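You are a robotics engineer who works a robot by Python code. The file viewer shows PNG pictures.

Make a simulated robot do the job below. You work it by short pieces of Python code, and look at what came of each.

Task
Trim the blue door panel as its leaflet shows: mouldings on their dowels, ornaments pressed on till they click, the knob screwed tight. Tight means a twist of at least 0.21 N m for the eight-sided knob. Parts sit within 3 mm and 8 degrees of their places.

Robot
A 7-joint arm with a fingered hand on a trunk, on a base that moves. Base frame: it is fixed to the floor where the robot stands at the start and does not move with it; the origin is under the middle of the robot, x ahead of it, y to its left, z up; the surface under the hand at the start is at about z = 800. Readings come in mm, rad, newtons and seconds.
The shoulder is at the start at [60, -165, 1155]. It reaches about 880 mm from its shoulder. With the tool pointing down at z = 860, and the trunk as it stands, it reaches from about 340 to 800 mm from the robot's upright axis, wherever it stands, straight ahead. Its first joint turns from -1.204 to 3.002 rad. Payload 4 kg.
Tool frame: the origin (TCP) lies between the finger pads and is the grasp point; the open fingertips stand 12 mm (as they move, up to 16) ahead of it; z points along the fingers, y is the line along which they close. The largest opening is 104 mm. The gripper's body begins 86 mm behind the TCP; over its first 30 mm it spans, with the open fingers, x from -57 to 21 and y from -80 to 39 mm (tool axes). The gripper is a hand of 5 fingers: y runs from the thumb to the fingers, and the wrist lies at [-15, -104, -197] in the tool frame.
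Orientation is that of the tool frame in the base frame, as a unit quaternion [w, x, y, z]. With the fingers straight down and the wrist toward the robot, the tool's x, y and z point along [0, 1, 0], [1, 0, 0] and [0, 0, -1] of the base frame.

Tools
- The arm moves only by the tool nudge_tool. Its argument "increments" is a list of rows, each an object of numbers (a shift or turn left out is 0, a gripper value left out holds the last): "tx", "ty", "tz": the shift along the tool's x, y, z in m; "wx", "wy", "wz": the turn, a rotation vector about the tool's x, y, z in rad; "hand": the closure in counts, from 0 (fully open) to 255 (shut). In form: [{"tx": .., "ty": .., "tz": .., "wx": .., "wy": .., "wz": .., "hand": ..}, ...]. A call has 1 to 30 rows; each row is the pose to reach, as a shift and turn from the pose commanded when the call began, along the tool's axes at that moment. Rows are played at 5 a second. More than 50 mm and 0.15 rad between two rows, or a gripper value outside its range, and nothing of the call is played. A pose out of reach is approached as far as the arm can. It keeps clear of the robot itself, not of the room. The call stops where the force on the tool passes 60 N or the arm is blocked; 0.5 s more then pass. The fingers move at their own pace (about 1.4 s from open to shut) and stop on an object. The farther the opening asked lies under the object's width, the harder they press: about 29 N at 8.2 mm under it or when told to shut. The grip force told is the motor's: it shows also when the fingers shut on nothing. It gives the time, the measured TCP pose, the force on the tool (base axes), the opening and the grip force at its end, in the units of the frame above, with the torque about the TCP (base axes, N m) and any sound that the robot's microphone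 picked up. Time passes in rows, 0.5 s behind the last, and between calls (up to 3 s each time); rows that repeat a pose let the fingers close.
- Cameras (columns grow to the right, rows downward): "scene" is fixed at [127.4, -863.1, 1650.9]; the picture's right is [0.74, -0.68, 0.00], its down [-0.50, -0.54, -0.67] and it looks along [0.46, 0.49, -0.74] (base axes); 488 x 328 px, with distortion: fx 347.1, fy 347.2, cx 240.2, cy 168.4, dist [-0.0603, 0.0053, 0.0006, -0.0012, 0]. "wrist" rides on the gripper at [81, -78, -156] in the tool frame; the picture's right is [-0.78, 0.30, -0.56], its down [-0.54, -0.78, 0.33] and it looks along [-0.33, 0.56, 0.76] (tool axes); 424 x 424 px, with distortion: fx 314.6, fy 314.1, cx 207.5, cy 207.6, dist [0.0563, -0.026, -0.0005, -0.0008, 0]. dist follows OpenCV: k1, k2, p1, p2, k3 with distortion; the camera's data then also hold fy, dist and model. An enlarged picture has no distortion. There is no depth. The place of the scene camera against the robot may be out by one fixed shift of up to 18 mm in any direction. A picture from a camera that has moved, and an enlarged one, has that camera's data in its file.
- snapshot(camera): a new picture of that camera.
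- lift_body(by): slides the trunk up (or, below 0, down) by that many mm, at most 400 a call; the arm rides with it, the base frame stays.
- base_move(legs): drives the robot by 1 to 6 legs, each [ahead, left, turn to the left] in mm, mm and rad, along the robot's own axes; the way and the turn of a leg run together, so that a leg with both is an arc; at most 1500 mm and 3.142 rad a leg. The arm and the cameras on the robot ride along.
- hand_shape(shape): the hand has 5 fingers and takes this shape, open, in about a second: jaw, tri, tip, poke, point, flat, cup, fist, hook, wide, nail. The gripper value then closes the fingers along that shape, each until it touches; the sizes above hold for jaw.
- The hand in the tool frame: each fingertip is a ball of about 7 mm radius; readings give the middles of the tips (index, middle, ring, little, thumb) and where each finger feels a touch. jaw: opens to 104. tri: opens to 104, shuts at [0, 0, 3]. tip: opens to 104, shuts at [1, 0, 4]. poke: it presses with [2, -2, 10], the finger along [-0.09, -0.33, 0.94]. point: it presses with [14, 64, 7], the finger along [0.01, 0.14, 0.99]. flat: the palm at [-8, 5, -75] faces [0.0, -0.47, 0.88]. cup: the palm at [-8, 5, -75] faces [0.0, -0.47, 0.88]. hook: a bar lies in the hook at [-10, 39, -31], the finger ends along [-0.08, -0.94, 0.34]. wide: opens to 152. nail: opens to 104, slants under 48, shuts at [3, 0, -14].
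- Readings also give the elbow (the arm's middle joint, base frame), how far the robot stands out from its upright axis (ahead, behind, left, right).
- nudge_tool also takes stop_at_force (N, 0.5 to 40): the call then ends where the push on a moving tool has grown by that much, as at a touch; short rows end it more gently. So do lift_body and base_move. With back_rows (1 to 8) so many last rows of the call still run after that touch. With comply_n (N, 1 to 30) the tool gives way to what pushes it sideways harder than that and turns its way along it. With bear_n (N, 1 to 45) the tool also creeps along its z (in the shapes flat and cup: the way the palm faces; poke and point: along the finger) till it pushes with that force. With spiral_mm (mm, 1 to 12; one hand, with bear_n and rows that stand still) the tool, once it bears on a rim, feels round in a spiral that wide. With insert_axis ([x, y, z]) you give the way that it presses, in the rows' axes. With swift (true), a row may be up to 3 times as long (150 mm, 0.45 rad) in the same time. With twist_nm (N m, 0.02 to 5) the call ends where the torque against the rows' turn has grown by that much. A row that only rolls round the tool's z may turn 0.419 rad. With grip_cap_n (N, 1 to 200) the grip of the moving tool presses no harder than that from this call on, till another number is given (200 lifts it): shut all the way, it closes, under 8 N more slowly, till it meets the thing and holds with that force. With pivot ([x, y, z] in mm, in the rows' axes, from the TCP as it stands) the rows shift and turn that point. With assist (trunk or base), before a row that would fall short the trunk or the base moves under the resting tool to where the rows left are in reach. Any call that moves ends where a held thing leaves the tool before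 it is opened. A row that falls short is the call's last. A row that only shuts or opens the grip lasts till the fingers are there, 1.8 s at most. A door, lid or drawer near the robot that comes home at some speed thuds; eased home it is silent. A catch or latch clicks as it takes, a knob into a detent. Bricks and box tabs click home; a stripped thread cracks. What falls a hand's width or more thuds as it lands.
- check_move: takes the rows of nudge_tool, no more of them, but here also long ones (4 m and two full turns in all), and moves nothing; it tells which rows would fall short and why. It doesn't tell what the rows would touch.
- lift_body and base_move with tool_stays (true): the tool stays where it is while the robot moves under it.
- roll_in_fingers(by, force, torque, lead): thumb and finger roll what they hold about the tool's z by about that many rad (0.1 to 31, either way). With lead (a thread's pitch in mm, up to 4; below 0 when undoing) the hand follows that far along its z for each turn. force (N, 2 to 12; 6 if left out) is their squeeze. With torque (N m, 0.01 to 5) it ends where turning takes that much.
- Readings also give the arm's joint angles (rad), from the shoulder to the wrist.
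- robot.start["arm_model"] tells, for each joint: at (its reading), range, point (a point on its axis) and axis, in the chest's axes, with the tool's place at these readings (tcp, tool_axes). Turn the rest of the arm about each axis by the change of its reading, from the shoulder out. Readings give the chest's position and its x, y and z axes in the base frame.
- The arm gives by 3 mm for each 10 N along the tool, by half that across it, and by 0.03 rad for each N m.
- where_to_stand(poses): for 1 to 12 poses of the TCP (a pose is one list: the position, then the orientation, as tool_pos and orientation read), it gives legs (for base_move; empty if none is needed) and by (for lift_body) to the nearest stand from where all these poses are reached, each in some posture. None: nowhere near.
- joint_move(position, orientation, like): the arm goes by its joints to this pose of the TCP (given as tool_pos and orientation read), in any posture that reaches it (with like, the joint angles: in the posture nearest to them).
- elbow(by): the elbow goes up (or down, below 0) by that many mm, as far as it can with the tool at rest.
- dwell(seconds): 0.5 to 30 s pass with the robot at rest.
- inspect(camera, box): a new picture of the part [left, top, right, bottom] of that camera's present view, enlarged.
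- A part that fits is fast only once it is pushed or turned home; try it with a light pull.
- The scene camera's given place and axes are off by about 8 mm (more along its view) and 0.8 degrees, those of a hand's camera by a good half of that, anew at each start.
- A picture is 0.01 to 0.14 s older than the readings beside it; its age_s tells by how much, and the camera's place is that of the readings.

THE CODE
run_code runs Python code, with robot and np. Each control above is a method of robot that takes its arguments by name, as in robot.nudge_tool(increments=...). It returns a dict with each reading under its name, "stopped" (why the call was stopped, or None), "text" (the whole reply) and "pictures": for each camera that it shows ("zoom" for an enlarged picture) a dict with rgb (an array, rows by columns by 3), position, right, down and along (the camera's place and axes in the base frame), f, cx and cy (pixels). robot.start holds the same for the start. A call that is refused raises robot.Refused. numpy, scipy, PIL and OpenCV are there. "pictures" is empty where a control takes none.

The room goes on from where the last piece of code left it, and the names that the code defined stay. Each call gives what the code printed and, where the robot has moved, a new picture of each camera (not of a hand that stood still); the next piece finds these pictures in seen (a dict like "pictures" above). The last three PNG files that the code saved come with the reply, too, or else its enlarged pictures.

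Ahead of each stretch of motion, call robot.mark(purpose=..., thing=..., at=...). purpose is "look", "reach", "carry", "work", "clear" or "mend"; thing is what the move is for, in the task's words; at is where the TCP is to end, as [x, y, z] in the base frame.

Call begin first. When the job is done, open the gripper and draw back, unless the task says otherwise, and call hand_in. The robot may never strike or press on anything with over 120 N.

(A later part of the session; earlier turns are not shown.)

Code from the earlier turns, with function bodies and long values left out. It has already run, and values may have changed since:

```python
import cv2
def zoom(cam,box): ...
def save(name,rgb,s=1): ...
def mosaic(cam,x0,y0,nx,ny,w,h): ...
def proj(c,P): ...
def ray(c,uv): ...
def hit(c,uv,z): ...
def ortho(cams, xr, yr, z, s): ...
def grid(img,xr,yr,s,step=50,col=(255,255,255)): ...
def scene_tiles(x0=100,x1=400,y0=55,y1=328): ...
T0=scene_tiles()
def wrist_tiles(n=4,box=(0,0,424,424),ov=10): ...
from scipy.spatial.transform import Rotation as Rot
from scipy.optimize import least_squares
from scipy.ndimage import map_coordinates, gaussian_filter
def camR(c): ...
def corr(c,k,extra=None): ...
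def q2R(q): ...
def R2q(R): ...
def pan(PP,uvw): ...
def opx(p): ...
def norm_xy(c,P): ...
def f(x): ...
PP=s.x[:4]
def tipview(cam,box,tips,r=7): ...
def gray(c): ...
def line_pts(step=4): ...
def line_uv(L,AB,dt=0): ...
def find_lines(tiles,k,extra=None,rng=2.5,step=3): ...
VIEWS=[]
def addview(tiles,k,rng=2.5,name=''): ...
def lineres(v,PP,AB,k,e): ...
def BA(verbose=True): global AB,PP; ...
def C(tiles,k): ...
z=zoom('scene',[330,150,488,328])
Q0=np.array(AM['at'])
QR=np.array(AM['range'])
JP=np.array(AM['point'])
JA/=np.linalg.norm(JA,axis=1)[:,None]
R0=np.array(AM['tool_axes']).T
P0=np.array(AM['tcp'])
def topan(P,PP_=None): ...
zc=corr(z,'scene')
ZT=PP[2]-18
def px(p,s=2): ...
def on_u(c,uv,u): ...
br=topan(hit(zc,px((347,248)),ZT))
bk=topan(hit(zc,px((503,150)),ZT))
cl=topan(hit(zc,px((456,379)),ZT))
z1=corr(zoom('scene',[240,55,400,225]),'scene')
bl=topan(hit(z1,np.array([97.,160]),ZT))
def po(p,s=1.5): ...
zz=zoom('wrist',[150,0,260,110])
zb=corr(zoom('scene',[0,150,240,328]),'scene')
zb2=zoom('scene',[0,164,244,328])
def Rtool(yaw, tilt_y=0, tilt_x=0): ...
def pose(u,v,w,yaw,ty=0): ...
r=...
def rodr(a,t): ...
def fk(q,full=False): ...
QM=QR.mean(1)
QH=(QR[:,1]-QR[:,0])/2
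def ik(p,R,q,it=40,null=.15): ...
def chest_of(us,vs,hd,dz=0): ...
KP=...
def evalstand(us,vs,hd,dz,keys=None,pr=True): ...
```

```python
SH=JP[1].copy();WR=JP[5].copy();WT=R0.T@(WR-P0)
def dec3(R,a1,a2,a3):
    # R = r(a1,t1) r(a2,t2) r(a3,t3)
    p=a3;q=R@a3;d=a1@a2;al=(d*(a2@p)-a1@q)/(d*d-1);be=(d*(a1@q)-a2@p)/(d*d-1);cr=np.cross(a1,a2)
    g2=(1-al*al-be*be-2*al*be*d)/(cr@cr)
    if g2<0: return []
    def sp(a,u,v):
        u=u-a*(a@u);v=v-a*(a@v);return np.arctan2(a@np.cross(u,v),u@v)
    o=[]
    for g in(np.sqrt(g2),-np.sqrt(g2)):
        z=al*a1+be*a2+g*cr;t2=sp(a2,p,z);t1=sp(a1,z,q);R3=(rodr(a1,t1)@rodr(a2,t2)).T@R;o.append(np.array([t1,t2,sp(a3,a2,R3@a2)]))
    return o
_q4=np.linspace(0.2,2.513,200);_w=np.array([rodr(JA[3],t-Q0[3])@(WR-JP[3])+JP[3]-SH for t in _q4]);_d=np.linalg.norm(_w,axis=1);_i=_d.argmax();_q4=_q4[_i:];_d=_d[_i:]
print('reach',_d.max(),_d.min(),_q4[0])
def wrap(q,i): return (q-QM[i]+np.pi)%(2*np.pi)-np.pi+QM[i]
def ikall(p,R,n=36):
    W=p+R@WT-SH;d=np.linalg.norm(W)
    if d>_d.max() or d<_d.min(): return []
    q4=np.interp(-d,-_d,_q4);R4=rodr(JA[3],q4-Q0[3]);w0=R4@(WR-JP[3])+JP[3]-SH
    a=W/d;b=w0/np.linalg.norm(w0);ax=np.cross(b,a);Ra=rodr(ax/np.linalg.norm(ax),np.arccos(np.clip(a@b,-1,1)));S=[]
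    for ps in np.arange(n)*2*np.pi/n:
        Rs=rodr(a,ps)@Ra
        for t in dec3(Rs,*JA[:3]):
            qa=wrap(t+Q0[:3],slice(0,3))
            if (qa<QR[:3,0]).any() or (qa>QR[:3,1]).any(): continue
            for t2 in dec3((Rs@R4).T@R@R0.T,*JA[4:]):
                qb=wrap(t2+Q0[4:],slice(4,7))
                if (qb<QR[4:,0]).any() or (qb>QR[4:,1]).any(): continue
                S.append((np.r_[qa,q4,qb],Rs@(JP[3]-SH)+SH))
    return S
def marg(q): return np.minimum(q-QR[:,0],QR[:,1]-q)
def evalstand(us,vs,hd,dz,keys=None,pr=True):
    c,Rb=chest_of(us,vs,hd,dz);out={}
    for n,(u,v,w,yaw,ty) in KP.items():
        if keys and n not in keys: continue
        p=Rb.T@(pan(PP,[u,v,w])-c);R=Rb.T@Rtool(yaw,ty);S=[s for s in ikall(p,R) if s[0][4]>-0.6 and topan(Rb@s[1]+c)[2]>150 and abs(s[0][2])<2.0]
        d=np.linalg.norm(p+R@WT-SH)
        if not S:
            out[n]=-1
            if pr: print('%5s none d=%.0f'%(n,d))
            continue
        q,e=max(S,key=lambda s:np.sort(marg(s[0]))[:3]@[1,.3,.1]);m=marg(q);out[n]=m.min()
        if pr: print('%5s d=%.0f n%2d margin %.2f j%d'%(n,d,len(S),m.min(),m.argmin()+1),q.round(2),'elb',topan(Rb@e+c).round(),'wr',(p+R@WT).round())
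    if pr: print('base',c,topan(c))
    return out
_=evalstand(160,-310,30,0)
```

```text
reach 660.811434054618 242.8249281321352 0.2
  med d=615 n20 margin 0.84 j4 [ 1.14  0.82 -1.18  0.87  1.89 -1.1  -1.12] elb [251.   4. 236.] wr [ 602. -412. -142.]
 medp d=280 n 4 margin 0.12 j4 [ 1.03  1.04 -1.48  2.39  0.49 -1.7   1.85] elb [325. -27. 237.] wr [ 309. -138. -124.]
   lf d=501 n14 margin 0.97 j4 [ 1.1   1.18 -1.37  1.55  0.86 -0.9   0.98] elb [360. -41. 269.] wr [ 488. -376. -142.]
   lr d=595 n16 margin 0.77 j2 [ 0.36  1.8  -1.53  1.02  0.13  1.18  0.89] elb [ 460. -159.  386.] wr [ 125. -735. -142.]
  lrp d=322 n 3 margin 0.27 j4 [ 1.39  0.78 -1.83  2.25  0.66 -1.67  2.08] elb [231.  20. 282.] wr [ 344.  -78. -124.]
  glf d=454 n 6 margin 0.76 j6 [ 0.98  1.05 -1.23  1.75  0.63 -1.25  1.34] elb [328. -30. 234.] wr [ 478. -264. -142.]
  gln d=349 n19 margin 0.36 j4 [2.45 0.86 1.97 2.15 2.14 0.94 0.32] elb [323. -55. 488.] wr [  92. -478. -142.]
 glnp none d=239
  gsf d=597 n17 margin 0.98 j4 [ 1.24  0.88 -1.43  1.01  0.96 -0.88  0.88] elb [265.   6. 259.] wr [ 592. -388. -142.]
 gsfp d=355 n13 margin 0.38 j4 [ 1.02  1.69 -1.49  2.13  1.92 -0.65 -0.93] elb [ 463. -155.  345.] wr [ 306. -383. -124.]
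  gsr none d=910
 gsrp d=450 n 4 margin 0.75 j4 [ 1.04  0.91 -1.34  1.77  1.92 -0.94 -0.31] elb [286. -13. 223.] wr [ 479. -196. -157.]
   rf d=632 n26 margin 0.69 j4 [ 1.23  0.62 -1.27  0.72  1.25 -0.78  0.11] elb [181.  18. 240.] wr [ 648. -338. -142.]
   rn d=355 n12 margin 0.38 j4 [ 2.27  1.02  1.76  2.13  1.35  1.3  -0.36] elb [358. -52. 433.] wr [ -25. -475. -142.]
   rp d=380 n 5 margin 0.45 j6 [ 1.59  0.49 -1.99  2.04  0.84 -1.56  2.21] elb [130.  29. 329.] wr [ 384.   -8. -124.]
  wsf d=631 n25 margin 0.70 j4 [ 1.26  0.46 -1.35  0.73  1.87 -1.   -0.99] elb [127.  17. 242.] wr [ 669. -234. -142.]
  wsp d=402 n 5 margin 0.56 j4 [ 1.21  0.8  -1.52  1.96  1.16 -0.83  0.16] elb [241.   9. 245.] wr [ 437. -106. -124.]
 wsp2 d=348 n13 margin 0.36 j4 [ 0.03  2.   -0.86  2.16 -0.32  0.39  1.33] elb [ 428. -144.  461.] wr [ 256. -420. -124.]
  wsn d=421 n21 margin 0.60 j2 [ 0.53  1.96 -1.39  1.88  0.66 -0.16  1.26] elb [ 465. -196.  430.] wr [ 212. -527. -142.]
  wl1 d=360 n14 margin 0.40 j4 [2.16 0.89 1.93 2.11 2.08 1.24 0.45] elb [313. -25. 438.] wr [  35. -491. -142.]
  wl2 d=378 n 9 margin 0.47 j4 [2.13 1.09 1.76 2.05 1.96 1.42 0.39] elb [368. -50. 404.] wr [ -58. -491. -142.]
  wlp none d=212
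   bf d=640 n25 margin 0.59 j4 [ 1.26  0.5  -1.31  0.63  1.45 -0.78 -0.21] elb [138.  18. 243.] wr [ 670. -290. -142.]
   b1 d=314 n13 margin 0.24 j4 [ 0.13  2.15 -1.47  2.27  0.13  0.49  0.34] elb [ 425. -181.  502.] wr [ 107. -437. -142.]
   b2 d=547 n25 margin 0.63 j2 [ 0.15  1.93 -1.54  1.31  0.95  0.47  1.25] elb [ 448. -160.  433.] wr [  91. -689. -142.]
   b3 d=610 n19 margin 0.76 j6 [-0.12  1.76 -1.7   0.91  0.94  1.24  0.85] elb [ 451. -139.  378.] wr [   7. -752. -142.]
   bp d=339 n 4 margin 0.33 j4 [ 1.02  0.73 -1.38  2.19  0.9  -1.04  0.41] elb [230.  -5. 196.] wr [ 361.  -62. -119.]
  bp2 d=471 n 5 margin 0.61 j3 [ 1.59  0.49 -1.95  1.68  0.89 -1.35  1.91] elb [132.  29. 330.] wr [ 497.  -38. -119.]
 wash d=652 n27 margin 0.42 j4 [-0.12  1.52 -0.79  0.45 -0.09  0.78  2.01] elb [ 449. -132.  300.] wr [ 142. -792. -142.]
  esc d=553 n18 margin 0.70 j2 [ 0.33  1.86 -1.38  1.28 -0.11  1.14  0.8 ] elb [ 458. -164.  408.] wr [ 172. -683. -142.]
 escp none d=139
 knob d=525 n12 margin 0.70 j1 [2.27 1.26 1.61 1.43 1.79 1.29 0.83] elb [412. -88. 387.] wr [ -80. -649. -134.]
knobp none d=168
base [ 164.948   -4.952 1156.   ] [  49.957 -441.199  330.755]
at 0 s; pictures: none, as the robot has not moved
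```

```python
ST=dict(robot.start);LOG=[]
def upd(r,show=True):
    global ST
    ST=r;LOG.append({k:v for k,v in r.items() if k!='pictures'})
    if show:
        p,R=cur();y=yaw_of(R)
        print('t=%.1f'%r['clock'],'pan',topan(p).round(2),'yaw %.2f'%y,'tilt',np.degrees((Rtool(y).T@R)[:2,2]).round(2),'F',r['wrist_force'],'T',r['torque'],'w',r['width'],'g',r['gripper_force'],'stop:',r['stopped'])
        known=('clock','tool_pos','orientation','wrist_force','torque','width','gripper_force','shape','fingertips','joint angles','elbow','trunk travel','robot x, y','stands out','chest')
        for l in r['text'].split('\n'):
            if not l.startswith(known): print('   >',l)
    return r
def cur(): return np.array(ST['tool_pos'],float),q2R(ST['orientation'])
def yaw_of(R): return (np.degrees(np.arctan2(R[1,1],R[0,1])-PP[3])+180)%360-180
def leg_to(us,vs,hd):
    c,Rb=chest_of(us,vs,hd);tgt=c-Rb@np.array([2,-4.5,0]);x,y,h=ST['robot x, y, heading']
    th=PP[3]+np.radians(hd)-h;d=Rot.from_euler('z',-h).as_matrix()[:2,:2]@(tgt[:2]-[x,y])
    M=np.eye(2) if abs(th)<1e-3 else np.array([[np.sin(th),-(1-np.cos(th))],[1-np.cos(th),np.sin(th)]])/th
    a=np.linalg.solve(M,d);print('target',tgt[:2],PP[3]+np.radians(hd));return [float(a[0]),float(a[1]),float(th)]
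def mark(purpose,thing,uvw): robot.mark(purpose=purpose,thing=thing,at=[round(float(a),1) for a in pan(PP,uvw)])
leg=leg_to(160,-310,30);print(leg)
mark('reach','oval ornament (medallion)',[0,280,-6])
upd(robot.base_move(legs=[leg]));print(ST['text'])
```

```text
target [161.443  -1.493] 0.37360906837515384
[159.0416099571318, -31.28107112700288, 0.37360906837515384]
t=2.0 pan [ 69.51  73.55 199.96] yaw 30.36 tilt [ 0.13 -0.22] F [-0.4, 0.7, 0.4] T [0.02, -0.03, -0.01] w 103.8 g 0.0 stop: None
clock: 2.0
tool_pos: [671.0, -101.2, 1025.2]
orientation: [-0.002, 0.561, 0.828, -0.001]
wrist_force: [-0.4, 0.7, 0.4]
torque: [0.02, -0.03, -0.01]
width: 103.8
gripper_force: 0.0
shape: jaw
fingertips: [[6.2, 57.6, 3.4], [-10.7, 58.7, 4.4], [-27.9, 59.0, 0.1], [-43.7, 56.6, -20.2], [0.1, -58.7, 2.3]]
joint angles: [0.007, 1.957, 0.052, 2.288, 1.395, -0.906, 0.915]
elbow: [409.5, -418.6, 1285.5]
trunk travel left (down, up): [-650.0, 260.0]
robot x, y, heading: [156.0, 1.8, 0.376]
stands out: [516.0, 240.0, 240.0, 564.0]
chest position: [161.4, -3.6, 1155.3]
chest axes: [[0.9291, 0.3699, -0.0016], [-0.3699, 0.9291, 0.0036], [0.0028, -0.0027, 1.0]]
at 2 s; pictures: scene, wrist
```

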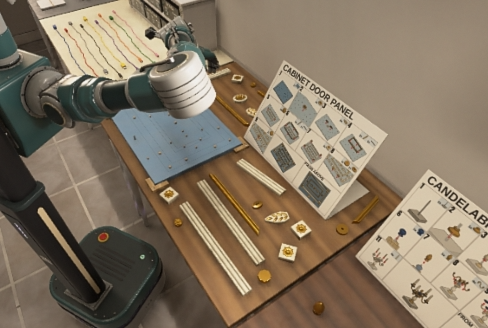

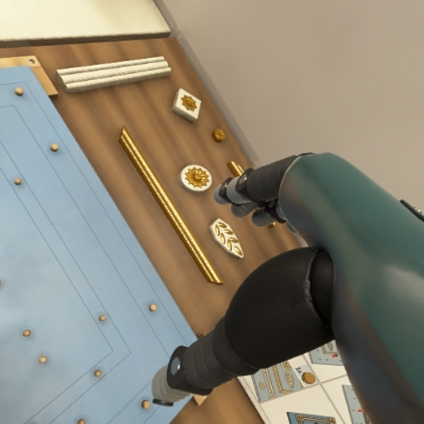

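```python
W1=wrist_tiles(5)
T1=[zoom('scene',[x,y,x+80,y+54]) for y in (75,110,140) for x in (108,172)]
def orthop(cams,ur,vr,w,s):
    H=int((vr[1]-vr[0])*s);W=int((ur[1]-ur[0])*s)
    V=vr[1]-(np.arange(H)+.5)/s;U=ur[0]+(np.arange(W)+.5)/s
    P=pan(PP,np.stack([np.repeat(U[None],H,0),np.repeat(V[:,None],W,1),np.full((H,W),float(w))],-1))
    out=np.zeros((H,W,3),np.uint8);best=np.full((H,W),-1e9)
    for c in cams:
        uv=proj(c,P).astype(np.float32);h,w_=c['rgb'].shape[:2]
        m=np.minimum(np.minimum(uv[...,0],w_-1-uv[...,0]),np.minimum(uv[...,1],h-1-uv[...,1]))
        k=(m>0)&(m>best)&(((P-c['position'])@c['along'])>0)
        if k.any(): im=cv2.remap(c['rgb'],uv[...,0],uv[...,1],cv2.INTER_CUBIC);out[k]=im[k];best[k]=m[k]
    return out
def gridp(img,ur,vr,s,step=50):
    im=img.copy();ov=im.copy();us=np.arange(np.ceil(ur[0]/step)*step,ur[1],step);vs=np.arange(np.ceil(vr[0]/step)*step,vr[1],step)
    for v in vs: r=int(round((vr[1]-v)*s-.5));cv2.line(ov,(0,r),(im.shape[1],r),(255,255,255),1)
    for u in us: c=int(round((u-ur[0])*s-.5));cv2.line(ov,(c,0),(c,im.shape[0]),(255,255,255),1)
    im=cv2.addWeighted(im,.75,ov,.25,0)
    for v in vs: cv2.putText(im,'%g'%v,(2,int((vr[1]-v)*s)-2),0,.42,(0,255,255),1)
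    for u in us: cv2.putText(im,'%g'%u,(int((u-ur[0])*s)+2,12),0,.42,(0,255,255),1)
    return im
def top(cams,ur,vr,w,s,step=50): return gridp(orthop(cams,ur,vr,w,s),ur,vr,s,step)
v=addview(W1,'wrist',rng=5,name='base');addview(T1,'scene');BA()
save('a.png',top(C(W1,'wrist'),(-250,220),(-60,430),0,2.4))
save('b.png',top(C(T1,'scene'),(-230,230),(-200,160),0,2.6))
```

```text
PP [611.118 -18.536 822.902  -0.152] -8.697349409301502 sd [2.576 2.37  3.083 0.003]
AB [196.123 127.077 170.384 101.259 132.732  68.599 118.872  54.483]
scene [ 1.941 10.875 -4.253 -3.816 12.907 -6.067] wrist [-1.341 -1.05  -0.02   0.43  -1.811  0.385] sd [2.703 2.21  2.61  2.021 1.567 2.42 ]
scene  1033 mad 0.068 [0. 0. 0. 0. 0. 0.]
wrist  521 mad 0.021 [ 0.196 -0.143 -0.264 -0.157  0.588  1.196]
wrist base 481 mad 0.019 [-0.206  0.136  0.264  0.167 -0.635 -1.186]
scene  1337 mad 0.070 [0. 0. 0. 0. 0. 0.]
at 2 s; pictures: a.png, b.png
```

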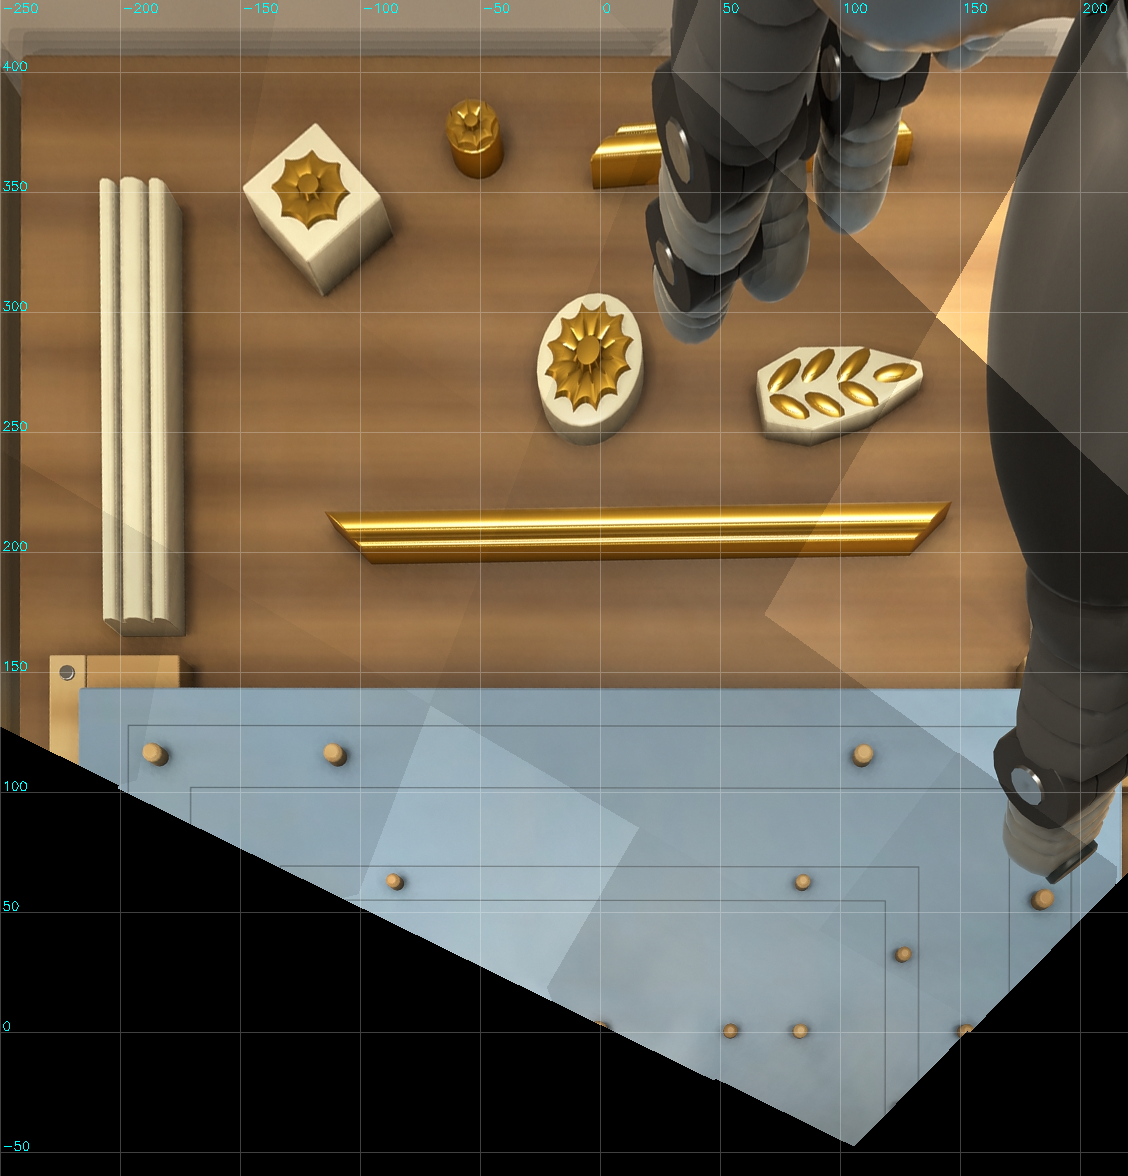

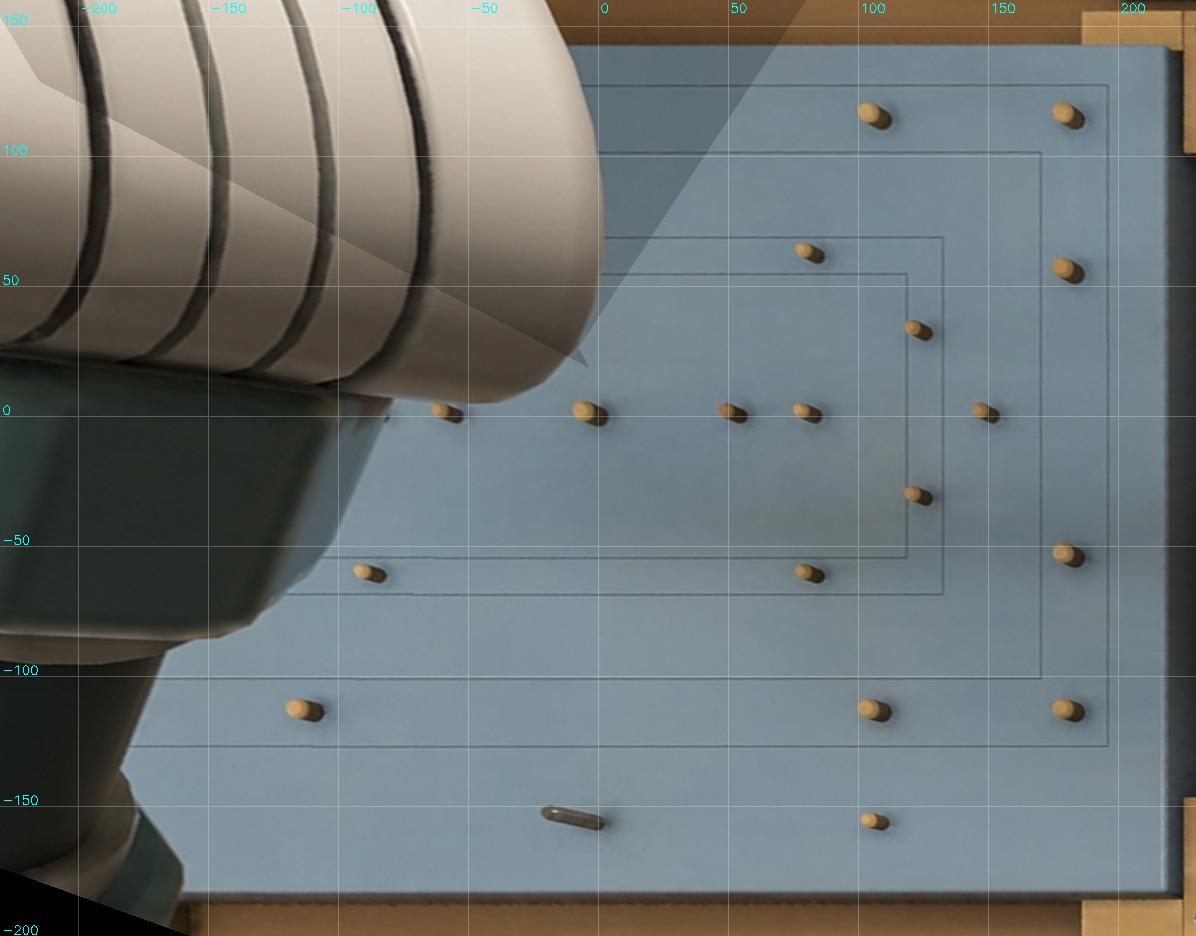

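```python
from scipy.interpolate import PchipInterpolator
HAND=0
def cnt(op): return float(np.clip(255*(1-op/104.),0,255))
def mkrows(wps,vmax=42.,wmax=.125,hand=None,hand_span=(0,1),hold=0,ease=True):
    p0,Rc=cur();X=[np.zeros(6)]
    for p,R in wps: X.append(np.r_[Rc.T@(np.asarray(p)-p0),Rot.from_matrix(Rc.T@R).as_rotvec()])
    X=np.array(X);c=[max(np.linalg.norm(d[:3])/vmax,np.linalg.norm(d[3:])/wmax,1e-3) for d in np.diff(X,axis=0)]
    s=np.r_[0,np.cumsum(c)];ss=np.linspace(0,s[-1],400)
    Y=PchipInterpolator(s,X)(ss) if len(X)>2 else X[1]*ss[:,None]/s[-1]
    d=np.diff(Y,axis=0);L=np.r_[0,np.cumsum(np.maximum(np.maximum(np.linalg.norm(d[:,:3],axis=1)/vmax,np.linalg.norm(d[:,3:],axis=1)/wmax),1e-9))]
    N=1
    while True:
        wts=np.minimum(1,np.minimum(np.arange(1,N+1),np.arange(N,0,-1))/2.6) if ease else np.ones(N)
        if wts.sum()>=L[-1]: break
        N+=1
    t=np.cumsum(wts)/wts.sum()*L[-1];rows=[]
    for i,tt in enumerate(t):
        y=[np.interp(tt,L,Y[:,j]) for j in range(6)]
        r=dict(tx=y[0]/1e3,ty=y[1]/1e3,tz=y[2]/1e3,wx=y[3],wy=y[4],wz=y[5])
        if hand is not None and (i+1)/N>=hand_span[0]: r['hand']=float(hand)
        rows.append({k:float(v) for k,v in r.items()})
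    return rows+[dict(rows[-1]) for _ in range(hold)]
def PW(u,v,w,yaw,ty=0,tx=0): return (pan(PP,[u,v,w]),Rtool(yaw,ty,tx))
def go(wps,vmax=42.,wmax=.125,hand=None,hand_span=(0,1),hold=0,check=True,ease=True,**kw):
    rows=mkrows(wps,vmax,wmax,hand,hand_span,hold,ease)
    if check:
        t=robot.check_move(increments=rows)['text']
        if check=='only': print(len(rows),t);return
        if 'short' in t and not t.lower().startswith(('all','no row','every')): print('CHECK:',t);raise RuntimeError('check')
    return upd(robot.nudge_tool(increments=rows,**kw))
go([PW(25,180,95,62),PW(-4,280,-8,80)],check='only')
```

```text
10 would fall short: row 8, 9, 10 (row 8: joint 1, 5 at its end (1 is at the shoulder); short by 16.0 mm and 0.035 rad; another posture of the arm reaches the last pose; with assist the robot looks for a place from which the rows are in reach)
fingertips at the last pose, as now bent (base frame): [[900.0, 1.0, 814.0], [917.0, -4.0, 813.0], [933.0, -9.0, 817.0], [946.0, -16.0, 836.0], [869.0, -112.0, 814.0]]
at 2 s; pictures: scene, wrist
```

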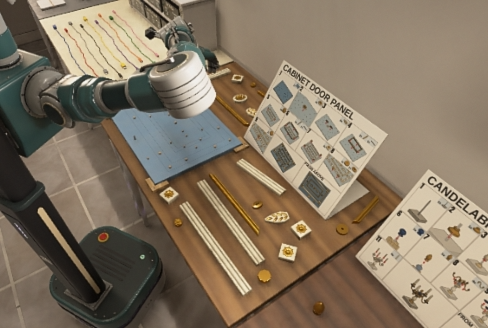

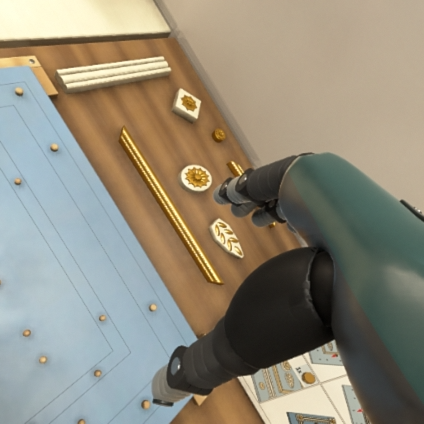

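```python
def chest():
    A=np.array(ST['chest axes']).T;u,s,vt=np.linalg.svd(A);return np.array(ST['chest position']),u@vt
def sols(pR,n=72):
    c,Rb=chest();S=ikall(Rb.T@(pR[0]-c),Rb.T@pR[1],n);return [(q,topan(Rb@e+c)) for q,e in S]
def sweep(qa,qb,n=8):
    c,Rb=chest()
    for t in np.linspace(0,1,n):
        p,R,pts,_=fk(qa+(qb-qa)*t,True);R=Rb@R
        print('tcp',topan(Rb@p+c).round(),'wrist',topan(Rb@pts[5]+c).round(),'elb',topan(Rb@pts[3]+c).round(),'yaw %.0f'%yaw_of(R),'tilt %.0f'%np.degrees(np.arccos(-R[2,2])))
S=[s for s in sols(PW(25,170,95,62)) if s[0][4]>0 and s[0][2]<0]
for q,e in S: print(q.round(2),e.round())
q=min(S,key=lambda s:abs(s[1][2]-285))[0];sweep(np.array(ST['joint angles']),q)
```

```text
[ 2.03  1.23 -2.26  1.76  1.76 -0.65 -0.14] [372. -50. 378.]
[ 1.86  1.26 -2.04  1.76  1.7  -0.72 -0.12] [377. -52. 358.]
[ 1.65  1.28 -1.78  1.76  1.64 -0.79 -0.11] [381. -53. 337.]
[ 1.42  1.29 -1.5   1.76  1.58 -0.86 -0.11] [382. -55. 316.]
[ 1.19  1.27 -1.23  1.76  1.53 -0.93 -0.11] [382. -57. 295.]
[ 1.    1.25 -0.99  1.76  1.48 -0.99 -0.12] [380. -59. 274.]
[ 0.85  1.2  -0.79  1.76  1.43 -1.06 -0.13] [376. -61. 254.]
[ 0.74  1.16 -0.63  1.76  1.38 -1.13 -0.14] [370. -63. 234.]
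[ 0.66  1.1  -0.5   1.76  1.33 -1.2  -0.15] [363. -66. 214.]
[ 0.6   1.04 -0.39  1.76  1.29 -1.27 -0.17] [353. -68. 195.]
[ 0.56  0.98 -0.3   1.76  1.24 -1.33 -0.19] [343. -71. 178.]
[ 0.53  0.92 -0.22  1.76  1.19 -1.4  -0.22] [330. -73. 161.]
[ 0.51  0.85 -0.14  1.76  1.14 -1.46 -0.25] [317. -76. 145.]
[ 0.5   0.79 -0.08  1.76  1.09 -1.52 -0.28] [302. -78. 130.]
[ 0.5   0.72 -0.02  1.76  1.04 -1.58 -0.31] [285. -81. 117.]
[-0.7   2.52 -0.07  1.76  0.57  0.29  1.51] [237. -48. 531.]
[-0.69  2.45 -0.01  1.76  0.29  0.26  1.74] [256. -47. 521.]
[ 2.16  1.18 -2.44  1.76  1.84 -0.58 -0.17] [365. -49. 398.]
code18:10: RuntimeWarning: invalid value encountered in arccos
  print('tcp',topan(Rb@p+c).round(),'wrist',topan(Rb@pts[5]+c).round(),'elb',topan(Rb@pts[3]+c).round(),'yaw %.0f'%yaw_of(R),'tilt %.0f'%np.degrees(np.arccos(-R[2,2])))
tcp [ 70.  68. 204.] wrist [135. -14. 402.] elb [ 424. -139.  461.] yaw 30 tilt nan
tcp [ 96.  93. 197.] wrist [166.  12. 393.] elb [ 443. -147.  429.] yaw 30 tilt 2
tcp [111. 112. 181.] wrist [189.  35. 376.] elb [ 452. -147.  394.] yaw 31 tilt 4
tcp [113. 127. 161.] wrist [199.  57. 355.] elb [ 453. -139.  360.] yaw 34 tilt 5
tcp [102. 139. 139.] wrist [197.  78. 333.] elb [ 445. -125.  331.] yaw 39 tilt 6
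tcp [ 82. 149. 119.] wrist [182.  99. 313.] elb [ 430. -105.  309.] yaw 46 tilt 6
tcp [ 54. 159. 104.] wrist [157. 118. 299.] elb [408. -81. 297.] yaw 54 tilt 4
tcp [ 25. 170.  95.] wrist [124. 134. 292.] elb [382. -57. 295.] yaw 62 tilt nan
at 2 s; pictures: none, as the robot has not moved
```

```python
def jmove(pR,like): return upd(robot.joint_move(position=[float(a) for a in pR[0]],orientation=R2q(pR[1]),like=[float(a) for a in like]))
upd(robot.hand_shape(shape='tri'));print(ST['fingertips'])
jmove(PW(25,170,95,62),q);print(ST['joint angles'])
W2=wrist_tiles(5);addview(W2,'wrist',rng=5,name='wayin');BA()
go([PW(-4,280,30,80),PW(-4,280,-8,80)],check='only')
save('a.png',top(C(W2,'wrist'),(-250,120),(60,430),0,2.8))
```

```text
t=2.9 pan [ 72.9   71.43 202.5 ] yaw 30.46 tilt [ 0.13 -0.22] F [0.1, 0.1, -0.1] T [0.03, 0.0, 0.02] w 101.8 g 0.1 stop: None
[[7.6, 57.9, 3.1], [-8.7, 58.6, 4.5], [-24.5, -7.5, -50.7], [-35.9, -9.0, -55.3], [0.1, -58.7, 2.3]]
t=6.5 pan [ 25.79 169.73  94.6 ] yaw 61.75 tilt [0.18 0.18] F [0.2, 0.1, 0.0] T [0.01, -0.02, -0.02] w 101.8 g 0.0 stop: None
[1.164, 1.271, -1.185, 1.773, 1.506, -0.942, -0.086]
PP [616.749 -15.784 820.78   -0.146] -8.351306768357231 sd [0.859 0.826 2.821 0.002]
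AB [197.347 127.772 171.419 101.833 133.558  68.986 119.613  54.783]
scene [ 11.862   8.272  -4.827  -3.489   8.388 -10.386] wrist [ 0.54  -5.653  2.922  3.492 -4.45  -4.38 ] sd [1.733 1.311 2.179 1.422 1.273 1.821]
scene  1033 mad 0.071 [0. 0. 0. 0. 0. 0.]
wrist  521 mad 0.017 [ 0.145  0.016 -0.318 -0.471  0.458  1.054]
wrist base 481 mad 0.018 [-0.18   0.024  0.624  0.446 -0.41  -0.983]
scene  1337 mad 0.070 [0. 0. 0. 0. 0. 0.]
wrist wayin 214 mad 0.026 [ 0.039 -0.079 -0.285  0.114 -0.161 -0.183]
7 every row is in reach
fingertips at the last pose, as now bent (base frame): [[905.0, 6.0, 810.0], [922.0, 2.0, 809.0], [916.0, -66.0, 868.0], [926.0, -70.0, 875.0], [876.0, -109.0, 811.0]]
at 6 s; pictures: scene, wrist, a.png
```

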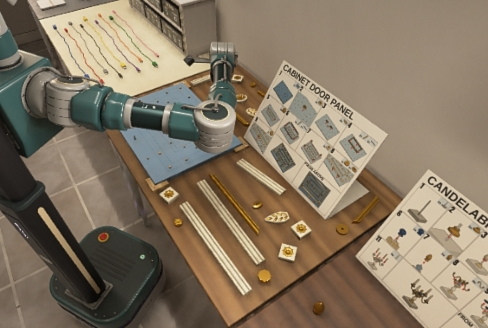

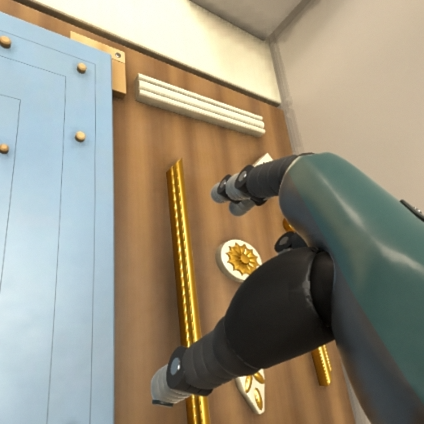

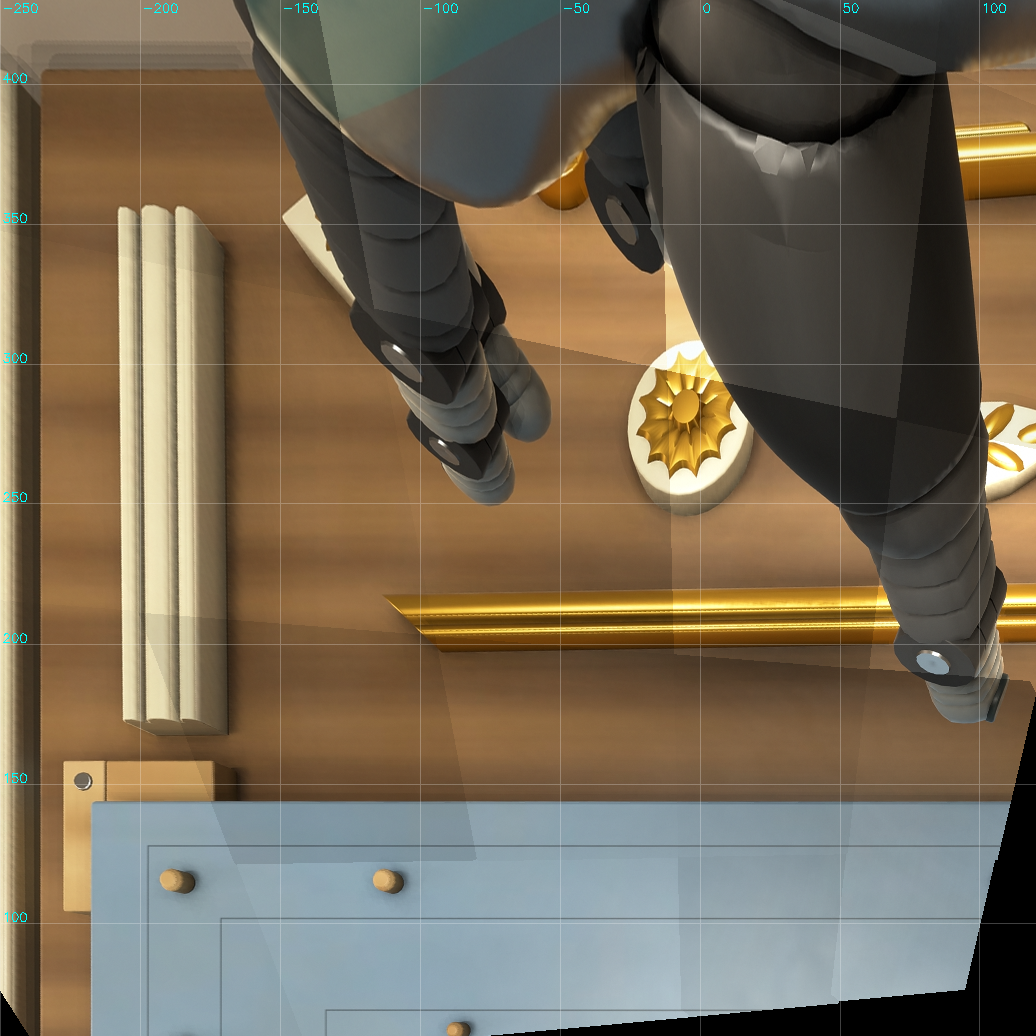

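```python
from scipy.spatial import ConvexHull
def prism(poly,h0,h1): poly=np.asarray(poly,float);return np.vstack([np.c_[poly,np.full(len(poly),h0)],np.c_[poly,np.full(len(poly),h1)]])
def ell(a,b,n=32): t=np.arange(n)*2*np.pi/n;return np.c_[a*np.cos(t),b*np.sin(t)]
def place(V,u,v,w,ang,rx=0,ry=0):
    R=Rot.from_euler('z',ang,degrees=True).as_matrix()@Rot.from_euler('xy',[rx,ry],degrees=True).as_matrix();return pan(PP,V@R.T+[u,v,w])
def fimg(c0):
    if 'fi' not in c0: c0['fi']=np.stack([gaussian_filter(c0['rgb'][...,i].astype(float),.8) for i in range(3)])
    return c0['fi']
def is_bg(col):
    r,g,b=col;m=max(col)
    return (r>g>b and (r-b)/max(r,1)>.3 and .52<g/max(r,1)<.83 and b/max(r,1)>.22) or (b>r+6 and g>r and b>=g-4 and m>55)
def is_white(col): r,g,b=col;return g/max(r,1)>.8 and .1<(r-b)/max(r,1)<.55 and r>55 or min(col)>190
def is_gold(col): r,g,b=col;return (r-b)/max(r,1)>.5 and r>35 or min(col[:2])>225
def is_part(col): return is_white(col) or is_gold(col)
def sil_edges(c,X,rng,inside,step=5,outside=is_bg,filt=None):
    F=fimg(c['src']);h,w=F.shape[1:];dep=(X-c['position'])@c['along']
    if dep.min()<10: return []
    uv=proj(c,X)
    if uv[:,0].max()<0 or uv[:,1].max()<0 or uv[:,0].min()>w or uv[:,1].min()>h: return []
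    hv=ConvexHull(uv).vertices;out=[];pm=c['f']/dep.mean();R=max(2.5,rng*pm);m=max(2.5,.45*pm)
    for i,j in zip(hv,np.roll(hv,-1)):
        if filt is not None and not filt(i,j): continue
        d=uv[j]-uv[i];L=np.linalg.norm(d)
        if L<2.5: continue
        t=d/L;n=np.array([t[1],-t[0]]);k=max(1,int(L/step));ss=np.arange(-R-m,R+m+.01,.25);mi=int(m*4)
        for a in (np.arange(k)+.5)/k:
            p=uv[i]+a*d
            if min(p)<R+m+2 or p[0]>w-R-m-3 or p[1]>h-R-m-3: continue
            pts=p+ss[:,None,None]*n+np.array([-1,0,1])[None,:,None]*t
            pr=np.stack([map_coordinates(F[ch],[pts[...,1],pts[...,0]],order=1).mean(1) for ch in range(3)],1)
            g=np.linalg.norm(np.gradient(np.sqrt(pr+8),axis=0),axis=1)*4
            best=None
            for b in range(mi,len(ss)-mi):
                if g[b]>.18 and g[b]>=g[b-1] and g[b]>g[b+1] and inside(pr[b-mi]) and outside(pr[b+mi]):
                    if best is None or g[b]*(1+.3*ss[b]/R)>g[best]*(1+.3*ss[best]/R): best=b
            if best is None: continue
            b=best;lo,hi=max(0,b-7),min(len(g),b+8);ww=np.clip(np.linalg.norm(np.gradient(pr,axis=0),axis=1)[lo:hi],0,None);ww=np.clip(ww-.5*ww.max(),0,None)
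            out.append((i,j,p+n*(ss[lo:hi]@ww/ww.sum()),pm))
    return out
def CV(tiles,k,e=None):
    o=[]
    for t in tiles: c=corr(t,k,e);c['src']=t;o.append(c)
    return o
def fit(model,x0,free,cams,inside=is_part,rngs=(3,1.5,.7,.5),prior=None,outside=is_bg,filt=None,quiet=False):
    x=dict(x0)
    for rng in rngs:
        X=model(**x);E=[(c,sil_edges(c,X,rng,inside,outside=outside,filt=filt)) for c in cams];E=[(c,np.array([e[0] for e in es]),np.array([e[1] for e in es]),np.array([e[2] for e in es]),es[0][3]) for c,es in E if len(es)]
        if not E: print('no edges');return x,E
        def f(y):
            xx=dict(x);xx.update(zip(free,y));X=model(**xx);r=[]
            for c,I,J,Q,pm in E:
                uv=proj(c,X);d=uv[J]-uv[I];d/=np.linalg.norm(d,axis=1)[:,None];q=Q-uv[I];r.append((q[:,0]*d[:,1]-q[:,1]*d[:,0])/pm)
            r=np.concatenate(r);sc=max(.12,rng/4);r=np.sign(r)*sc*np.sqrt(np.log1p((r/sc)**2))
            pri=[(xx[k]-x0[k])*.15/(prior[k] if prior and k in prior else 20) for k in free]
            return np.r_[r,pri]
        s=least_squares(f,[x[k] for k in free]);x.update(zip(free,map(float,s.x)))
    if not quiet:
        sd=np.sqrt(np.diag(np.linalg.inv(s.jac.T@s.jac)))*.3
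        print(' '.join('%s=%.2f(%.2f)'%(k,x[k],d) for k,d in zip(free,sd)),'n',[len(e[1]) for e in E],'mad %.3f'%np.median(np.abs(s.fun)))
    return x,E
def showfit(name,model,x,E,size=420,maxn=4):
    X=model(**x);ims=[]
    for c,I,J,Q,pm in sorted(E,key=lambda e:-len(e[1]))[:maxn]:
        uv=proj(c,X);h,w=c['rgb'].shape[:2];lo=np.clip(uv.min(0)-15,0,[w,h]);hi=np.clip(uv.max(0)+15,0,[w,h]);s=size/(hi-lo).max()
        M=np.array([[s,0,-lo[0]*s],[0,s,-lo[1]*s]]);im=cv2.warpAffine(c['rgb'],M,(size,size),flags=cv2.INTER_CUBIC)
        hv=ConvexHull(uv).vertices;cv2.polylines(im,[(((uv[hv]-lo)*s)*16).astype(np.int32)],True,(255,0,255),1,cv2.LINE_AA,4)
        for q in (Q-lo)*s: cv2.circle(im,(int(q[0]*16),int(q[1]*16)),20,(0,255,0),-1,cv2.LINE_AA,4)
        ims.append(im)
    save(name,np.hstack(ims))
def zoom_on(cam,P,margin=8,e=None):
    c=corr(seen_now(cam),cam,e);uv=proj(c,np.atleast_2d(P));lo=uv.min(0)-margin;hi=uv.max(0)+margin;H,W=c['rgb'].shape[:2]
    w=max(hi[0]-lo[0],(hi[1]-lo[1])*W/H,W/6);w=min(w,W);h=w*H/W;m=(lo+hi)/2
    x0=np.clip(m[0]-w/2,0,W-w);y0=np.clip(m[1]-h/2,0,H-h);return zoom(cam,[x0,y0,x0+w,y0+h])
_SN={}
def seen_now(cam):
    key=(cam,ST['clock'])
    if key not in _SN: _SN[key]=robot.snapshot(camera=cam)['pictures'][cam]
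    return _SN[key]
def m_med(u,v,w,ang,a,b,h,rx=0,ry=0): return place(prism(ell(a,b),0,h),u,v,w,ang,rx,ry)
cams=CV(W1,'wrist',VIEWS[2]['e'])+CV(W2,'wrist',VIEWS[4]['e'])+CV(T0,'scene')
xm,E=fit(m_med,dict(u=-3,v=284,w=-16,ang=80,a=28,b=22,h=10),['u','v','w','ang','a','b','h'],cams,inside=is_white,rngs=(4,2,1,.6))
showfit('a.png',m_med,xm,E)
```

```text
u=-5.37(0.05) v=286.21(0.15) w=-16.75(0.19) ang=74.02(0.53) a=28.83(0.13) b=21.75(0.08) h=10.76(0.31) n [29, 58, 45, 14, 42, 35, 16, 8, 4] mad 0.052
at 6 s; pictures: a.png
```

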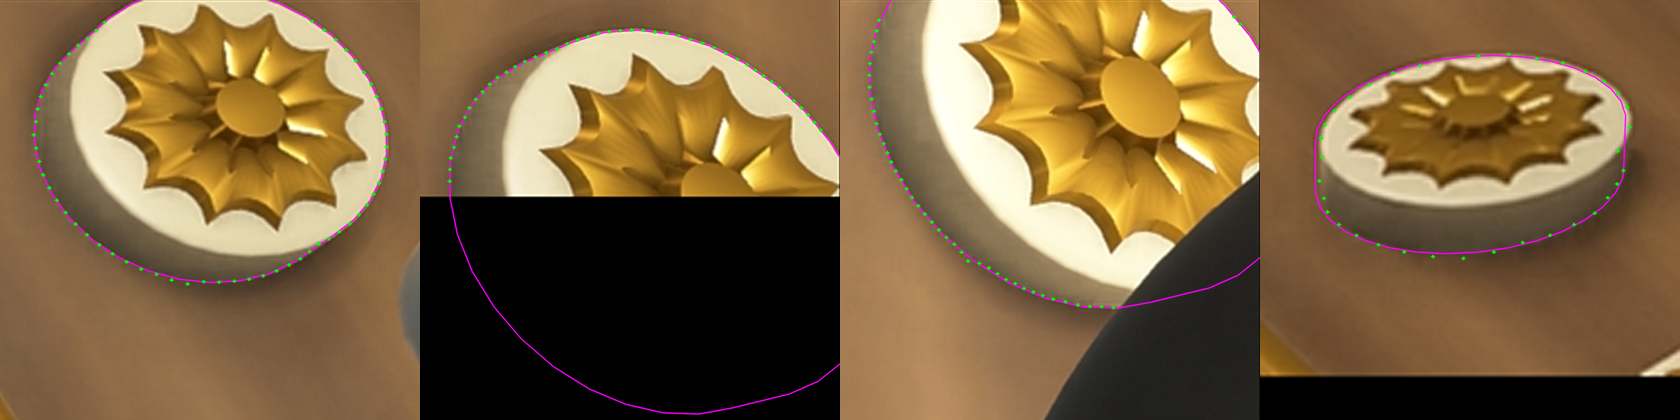

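```python
go([PW(-3,270,45,72),PW(xm['u'],xm['v'],18,74)],hand=cnt(62),check=False)
print(ST['fingertips'],ST['joint angles'])
X=m_med(**xm);z=zoom_on('wrist',X);cams=CV([z],'wrist')
x2,E=fit(m_med,xm,['u','v','ang'],cams,inside=is_white,rngs=(4,2,1,.6))
showfit('a.png',m_med,x2,E)
def tipsW(): p,R=cur();return p+np.array(ST['fingertips'])@R.T
save('b.png',np.hstack([tipview('wrist',[170,170,290,290],tipsW()),tipview('wrist',[130,270,250,390],tipsW())]))
```

```text
t=8.1 pan [ -5.35 285.1   18.62] yaw 74.34 tilt [0. 0.] F [-0.1, 1.0, -0.5] T [-0.02, -0.02, 0.01] w 61.0 g 0.0 stop: None
   > joints allow a turn about the tool's z of: [2.793, -0.524]
[[9.0, 38.6, 3.2], [-8.8, 38.3, 3.9], [-24.7, -7.6, -54.9], [-36.8, -8.0, -61.5], [0.0, -38.1, 2.5]] [1.147, 0.84, -1.115, 0.97, 1.728, -1.045, -0.838]
no edges
Traceback (most recent call last):
  File "code21", line 6, in <module>
    showfit('a.png',m_med,x2,E)
    ~~~~~~~^^^^^^^^^^^^^^^^^^^^
  File "code20", line 70, in showfit
    save(name,np.hstack(ims))
              ~~~~~~~~~^^^^^
ValueError: need at least one array to concatenate
at 8 s; pictures: scene, wrist, 146_zoom.png
```

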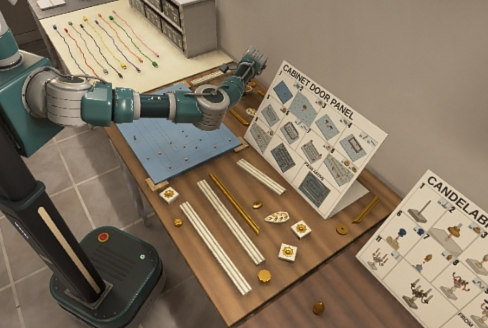

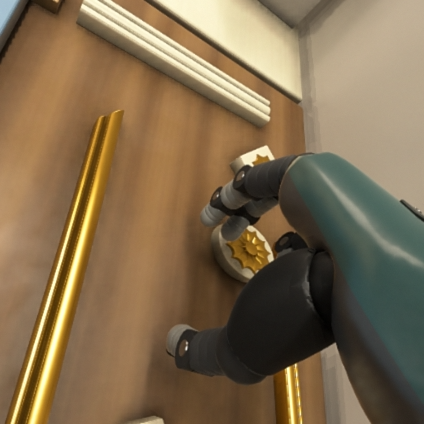

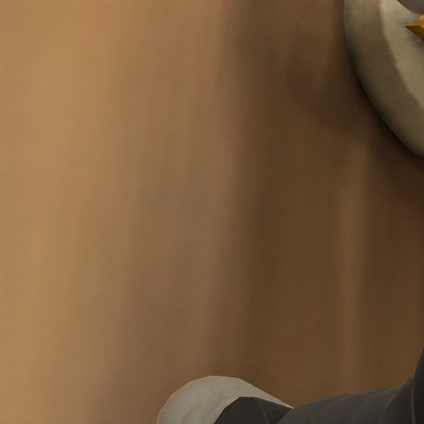

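```python
s=robot.snapshot(camera='wrist');c=s['pictures']['wrist'];print(s['text']);print({k:v for k,v in c.items() if k!='rgb'})
print(ST['text']);print(proj(corr(c,'wrist'),pan(PP,[xm['u'],xm['v'],-8])))
W3=wrist_tiles(3)
save('a.png',top(CV(W3,'wrist'),(-250,120),(120,430),-6,2.4))
save('b.png',tipview('scene',[205,45,295,105],tipsW()) if 'tipsW' in globals() else zoom('scene',[205,45,295,105])['rgb'],2)
```

```text
taken
{'position': array([794.1, -88.9, 995.4]), 'right': array([ 0.829, -0.044,  0.557]), 'down': array([ 0.173, -0.928, -0.331]), 'along': array([ 0.532,  0.371, -0.761]), 'f': 314.6, 'cx': 207.5, 'cy': 207.6, 'fy': 314.1, 'dist': array([ 0.056, -0.026, -0.001, -0.001,  0.   ]), 'model': 'radial', 'age_s': 0.022}
clock: 8.1
tool_pos: [899.6, -51.9, 839.4]
orientation: [0.0, 0.208, 0.978, 0.0]
wrist_force: [-0.1, 1.0, -0.5]
torque: [-0.02, -0.02, 0.01]
width: 61.0
gripper_force: 0.0
shape: tri
fingertips: [[9.0, 38.6, 3.2], [-8.8, 38.3, 3.9], [-24.7, -7.6, -54.9], [-36.8, -8.0, -61.5], [0.0, -38.1, 2.5]]
joint angles: [1.147, 0.84, -1.115, 0.97, 1.728, -1.045, -0.838]
elbow: [571.3, -274.7, 1060.7]
joints allow a turn about the tool's z of: [2.793, -0.524]
trunk travel left (down, up): [-650.0, 260.0]
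robot x, y, heading: [156.3, 1.8, 0.376]
stands out: [732.0, 240.0, 240.0, 484.0]
chest position: [163.5, -2.5, 1153.1]
chest axes: [[0.9291, 0.3698, -0.003], [-0.3698, 0.9291, 0.0035], [0.0041, -0.0022, 1.0]]
[184.742 285.464]
at 8 s; pictures: a.png, b.png
```

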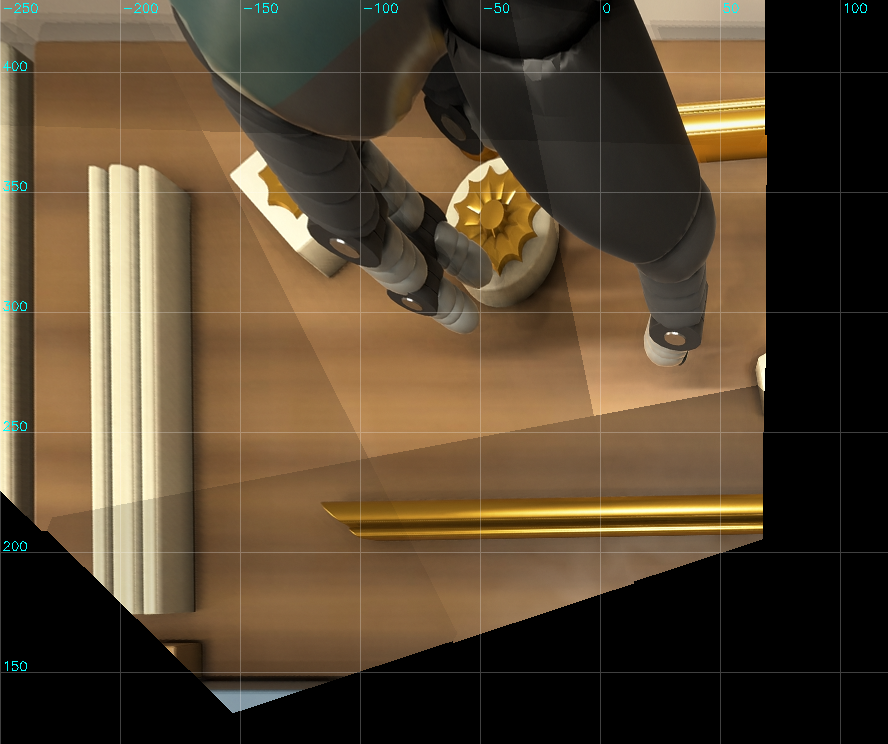

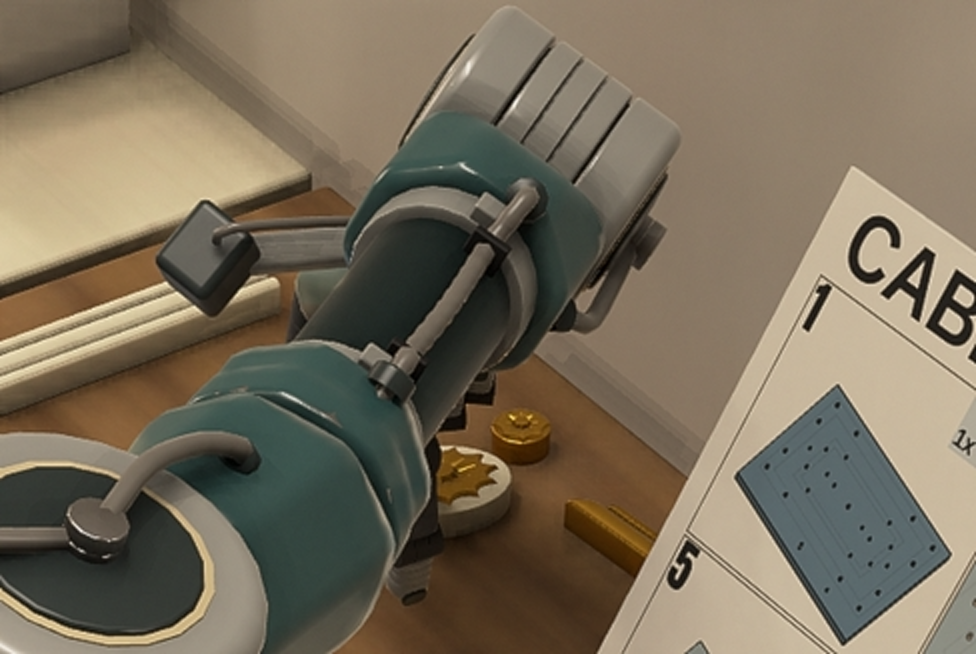

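```python
def tipsW(): p,R=cur();return p+np.array(ST['fingertips'])@R.T
x0=dict(xm,u=-41,v=336)
z=zoom_on('wrist',m_med(**x0));zs=zoom_on('scene',m_med(**x0))
x2,E=fit(m_med,x0,['u','v','ang'],CV([z],'wrist'),inside=is_white,rngs=(5,3,1.5,.8,.6))
showfit('a.png',m_med,x2,E,size=600)
save('b.png',np.hstack([tipview('wrist',[170,170,290,290],tipsW()),tipview('wrist',[130,270,250,390],tipsW())]))
go([PW(x2['u'],x2['v'],18,x2['ang']),PW(x2['u'],x2['v'],-6,x2['ang'])],check='only')
```

```text
u=-42.71(0.07) v=336.93(0.07) ang=68.97(0.60) n [105] mad 0.081
4 every row is in reach
fingertips at the last pose, as now bent (base frame): [[969.0, 16.0, 810.0], [984.0, 7.0, 810.0], [976.0, -40.0, 870.0], [986.0, -47.0, 877.0], [939.0, -55.0, 812.0]]
at 8 s; pictures: scene, wrist, a.png, b.png
```

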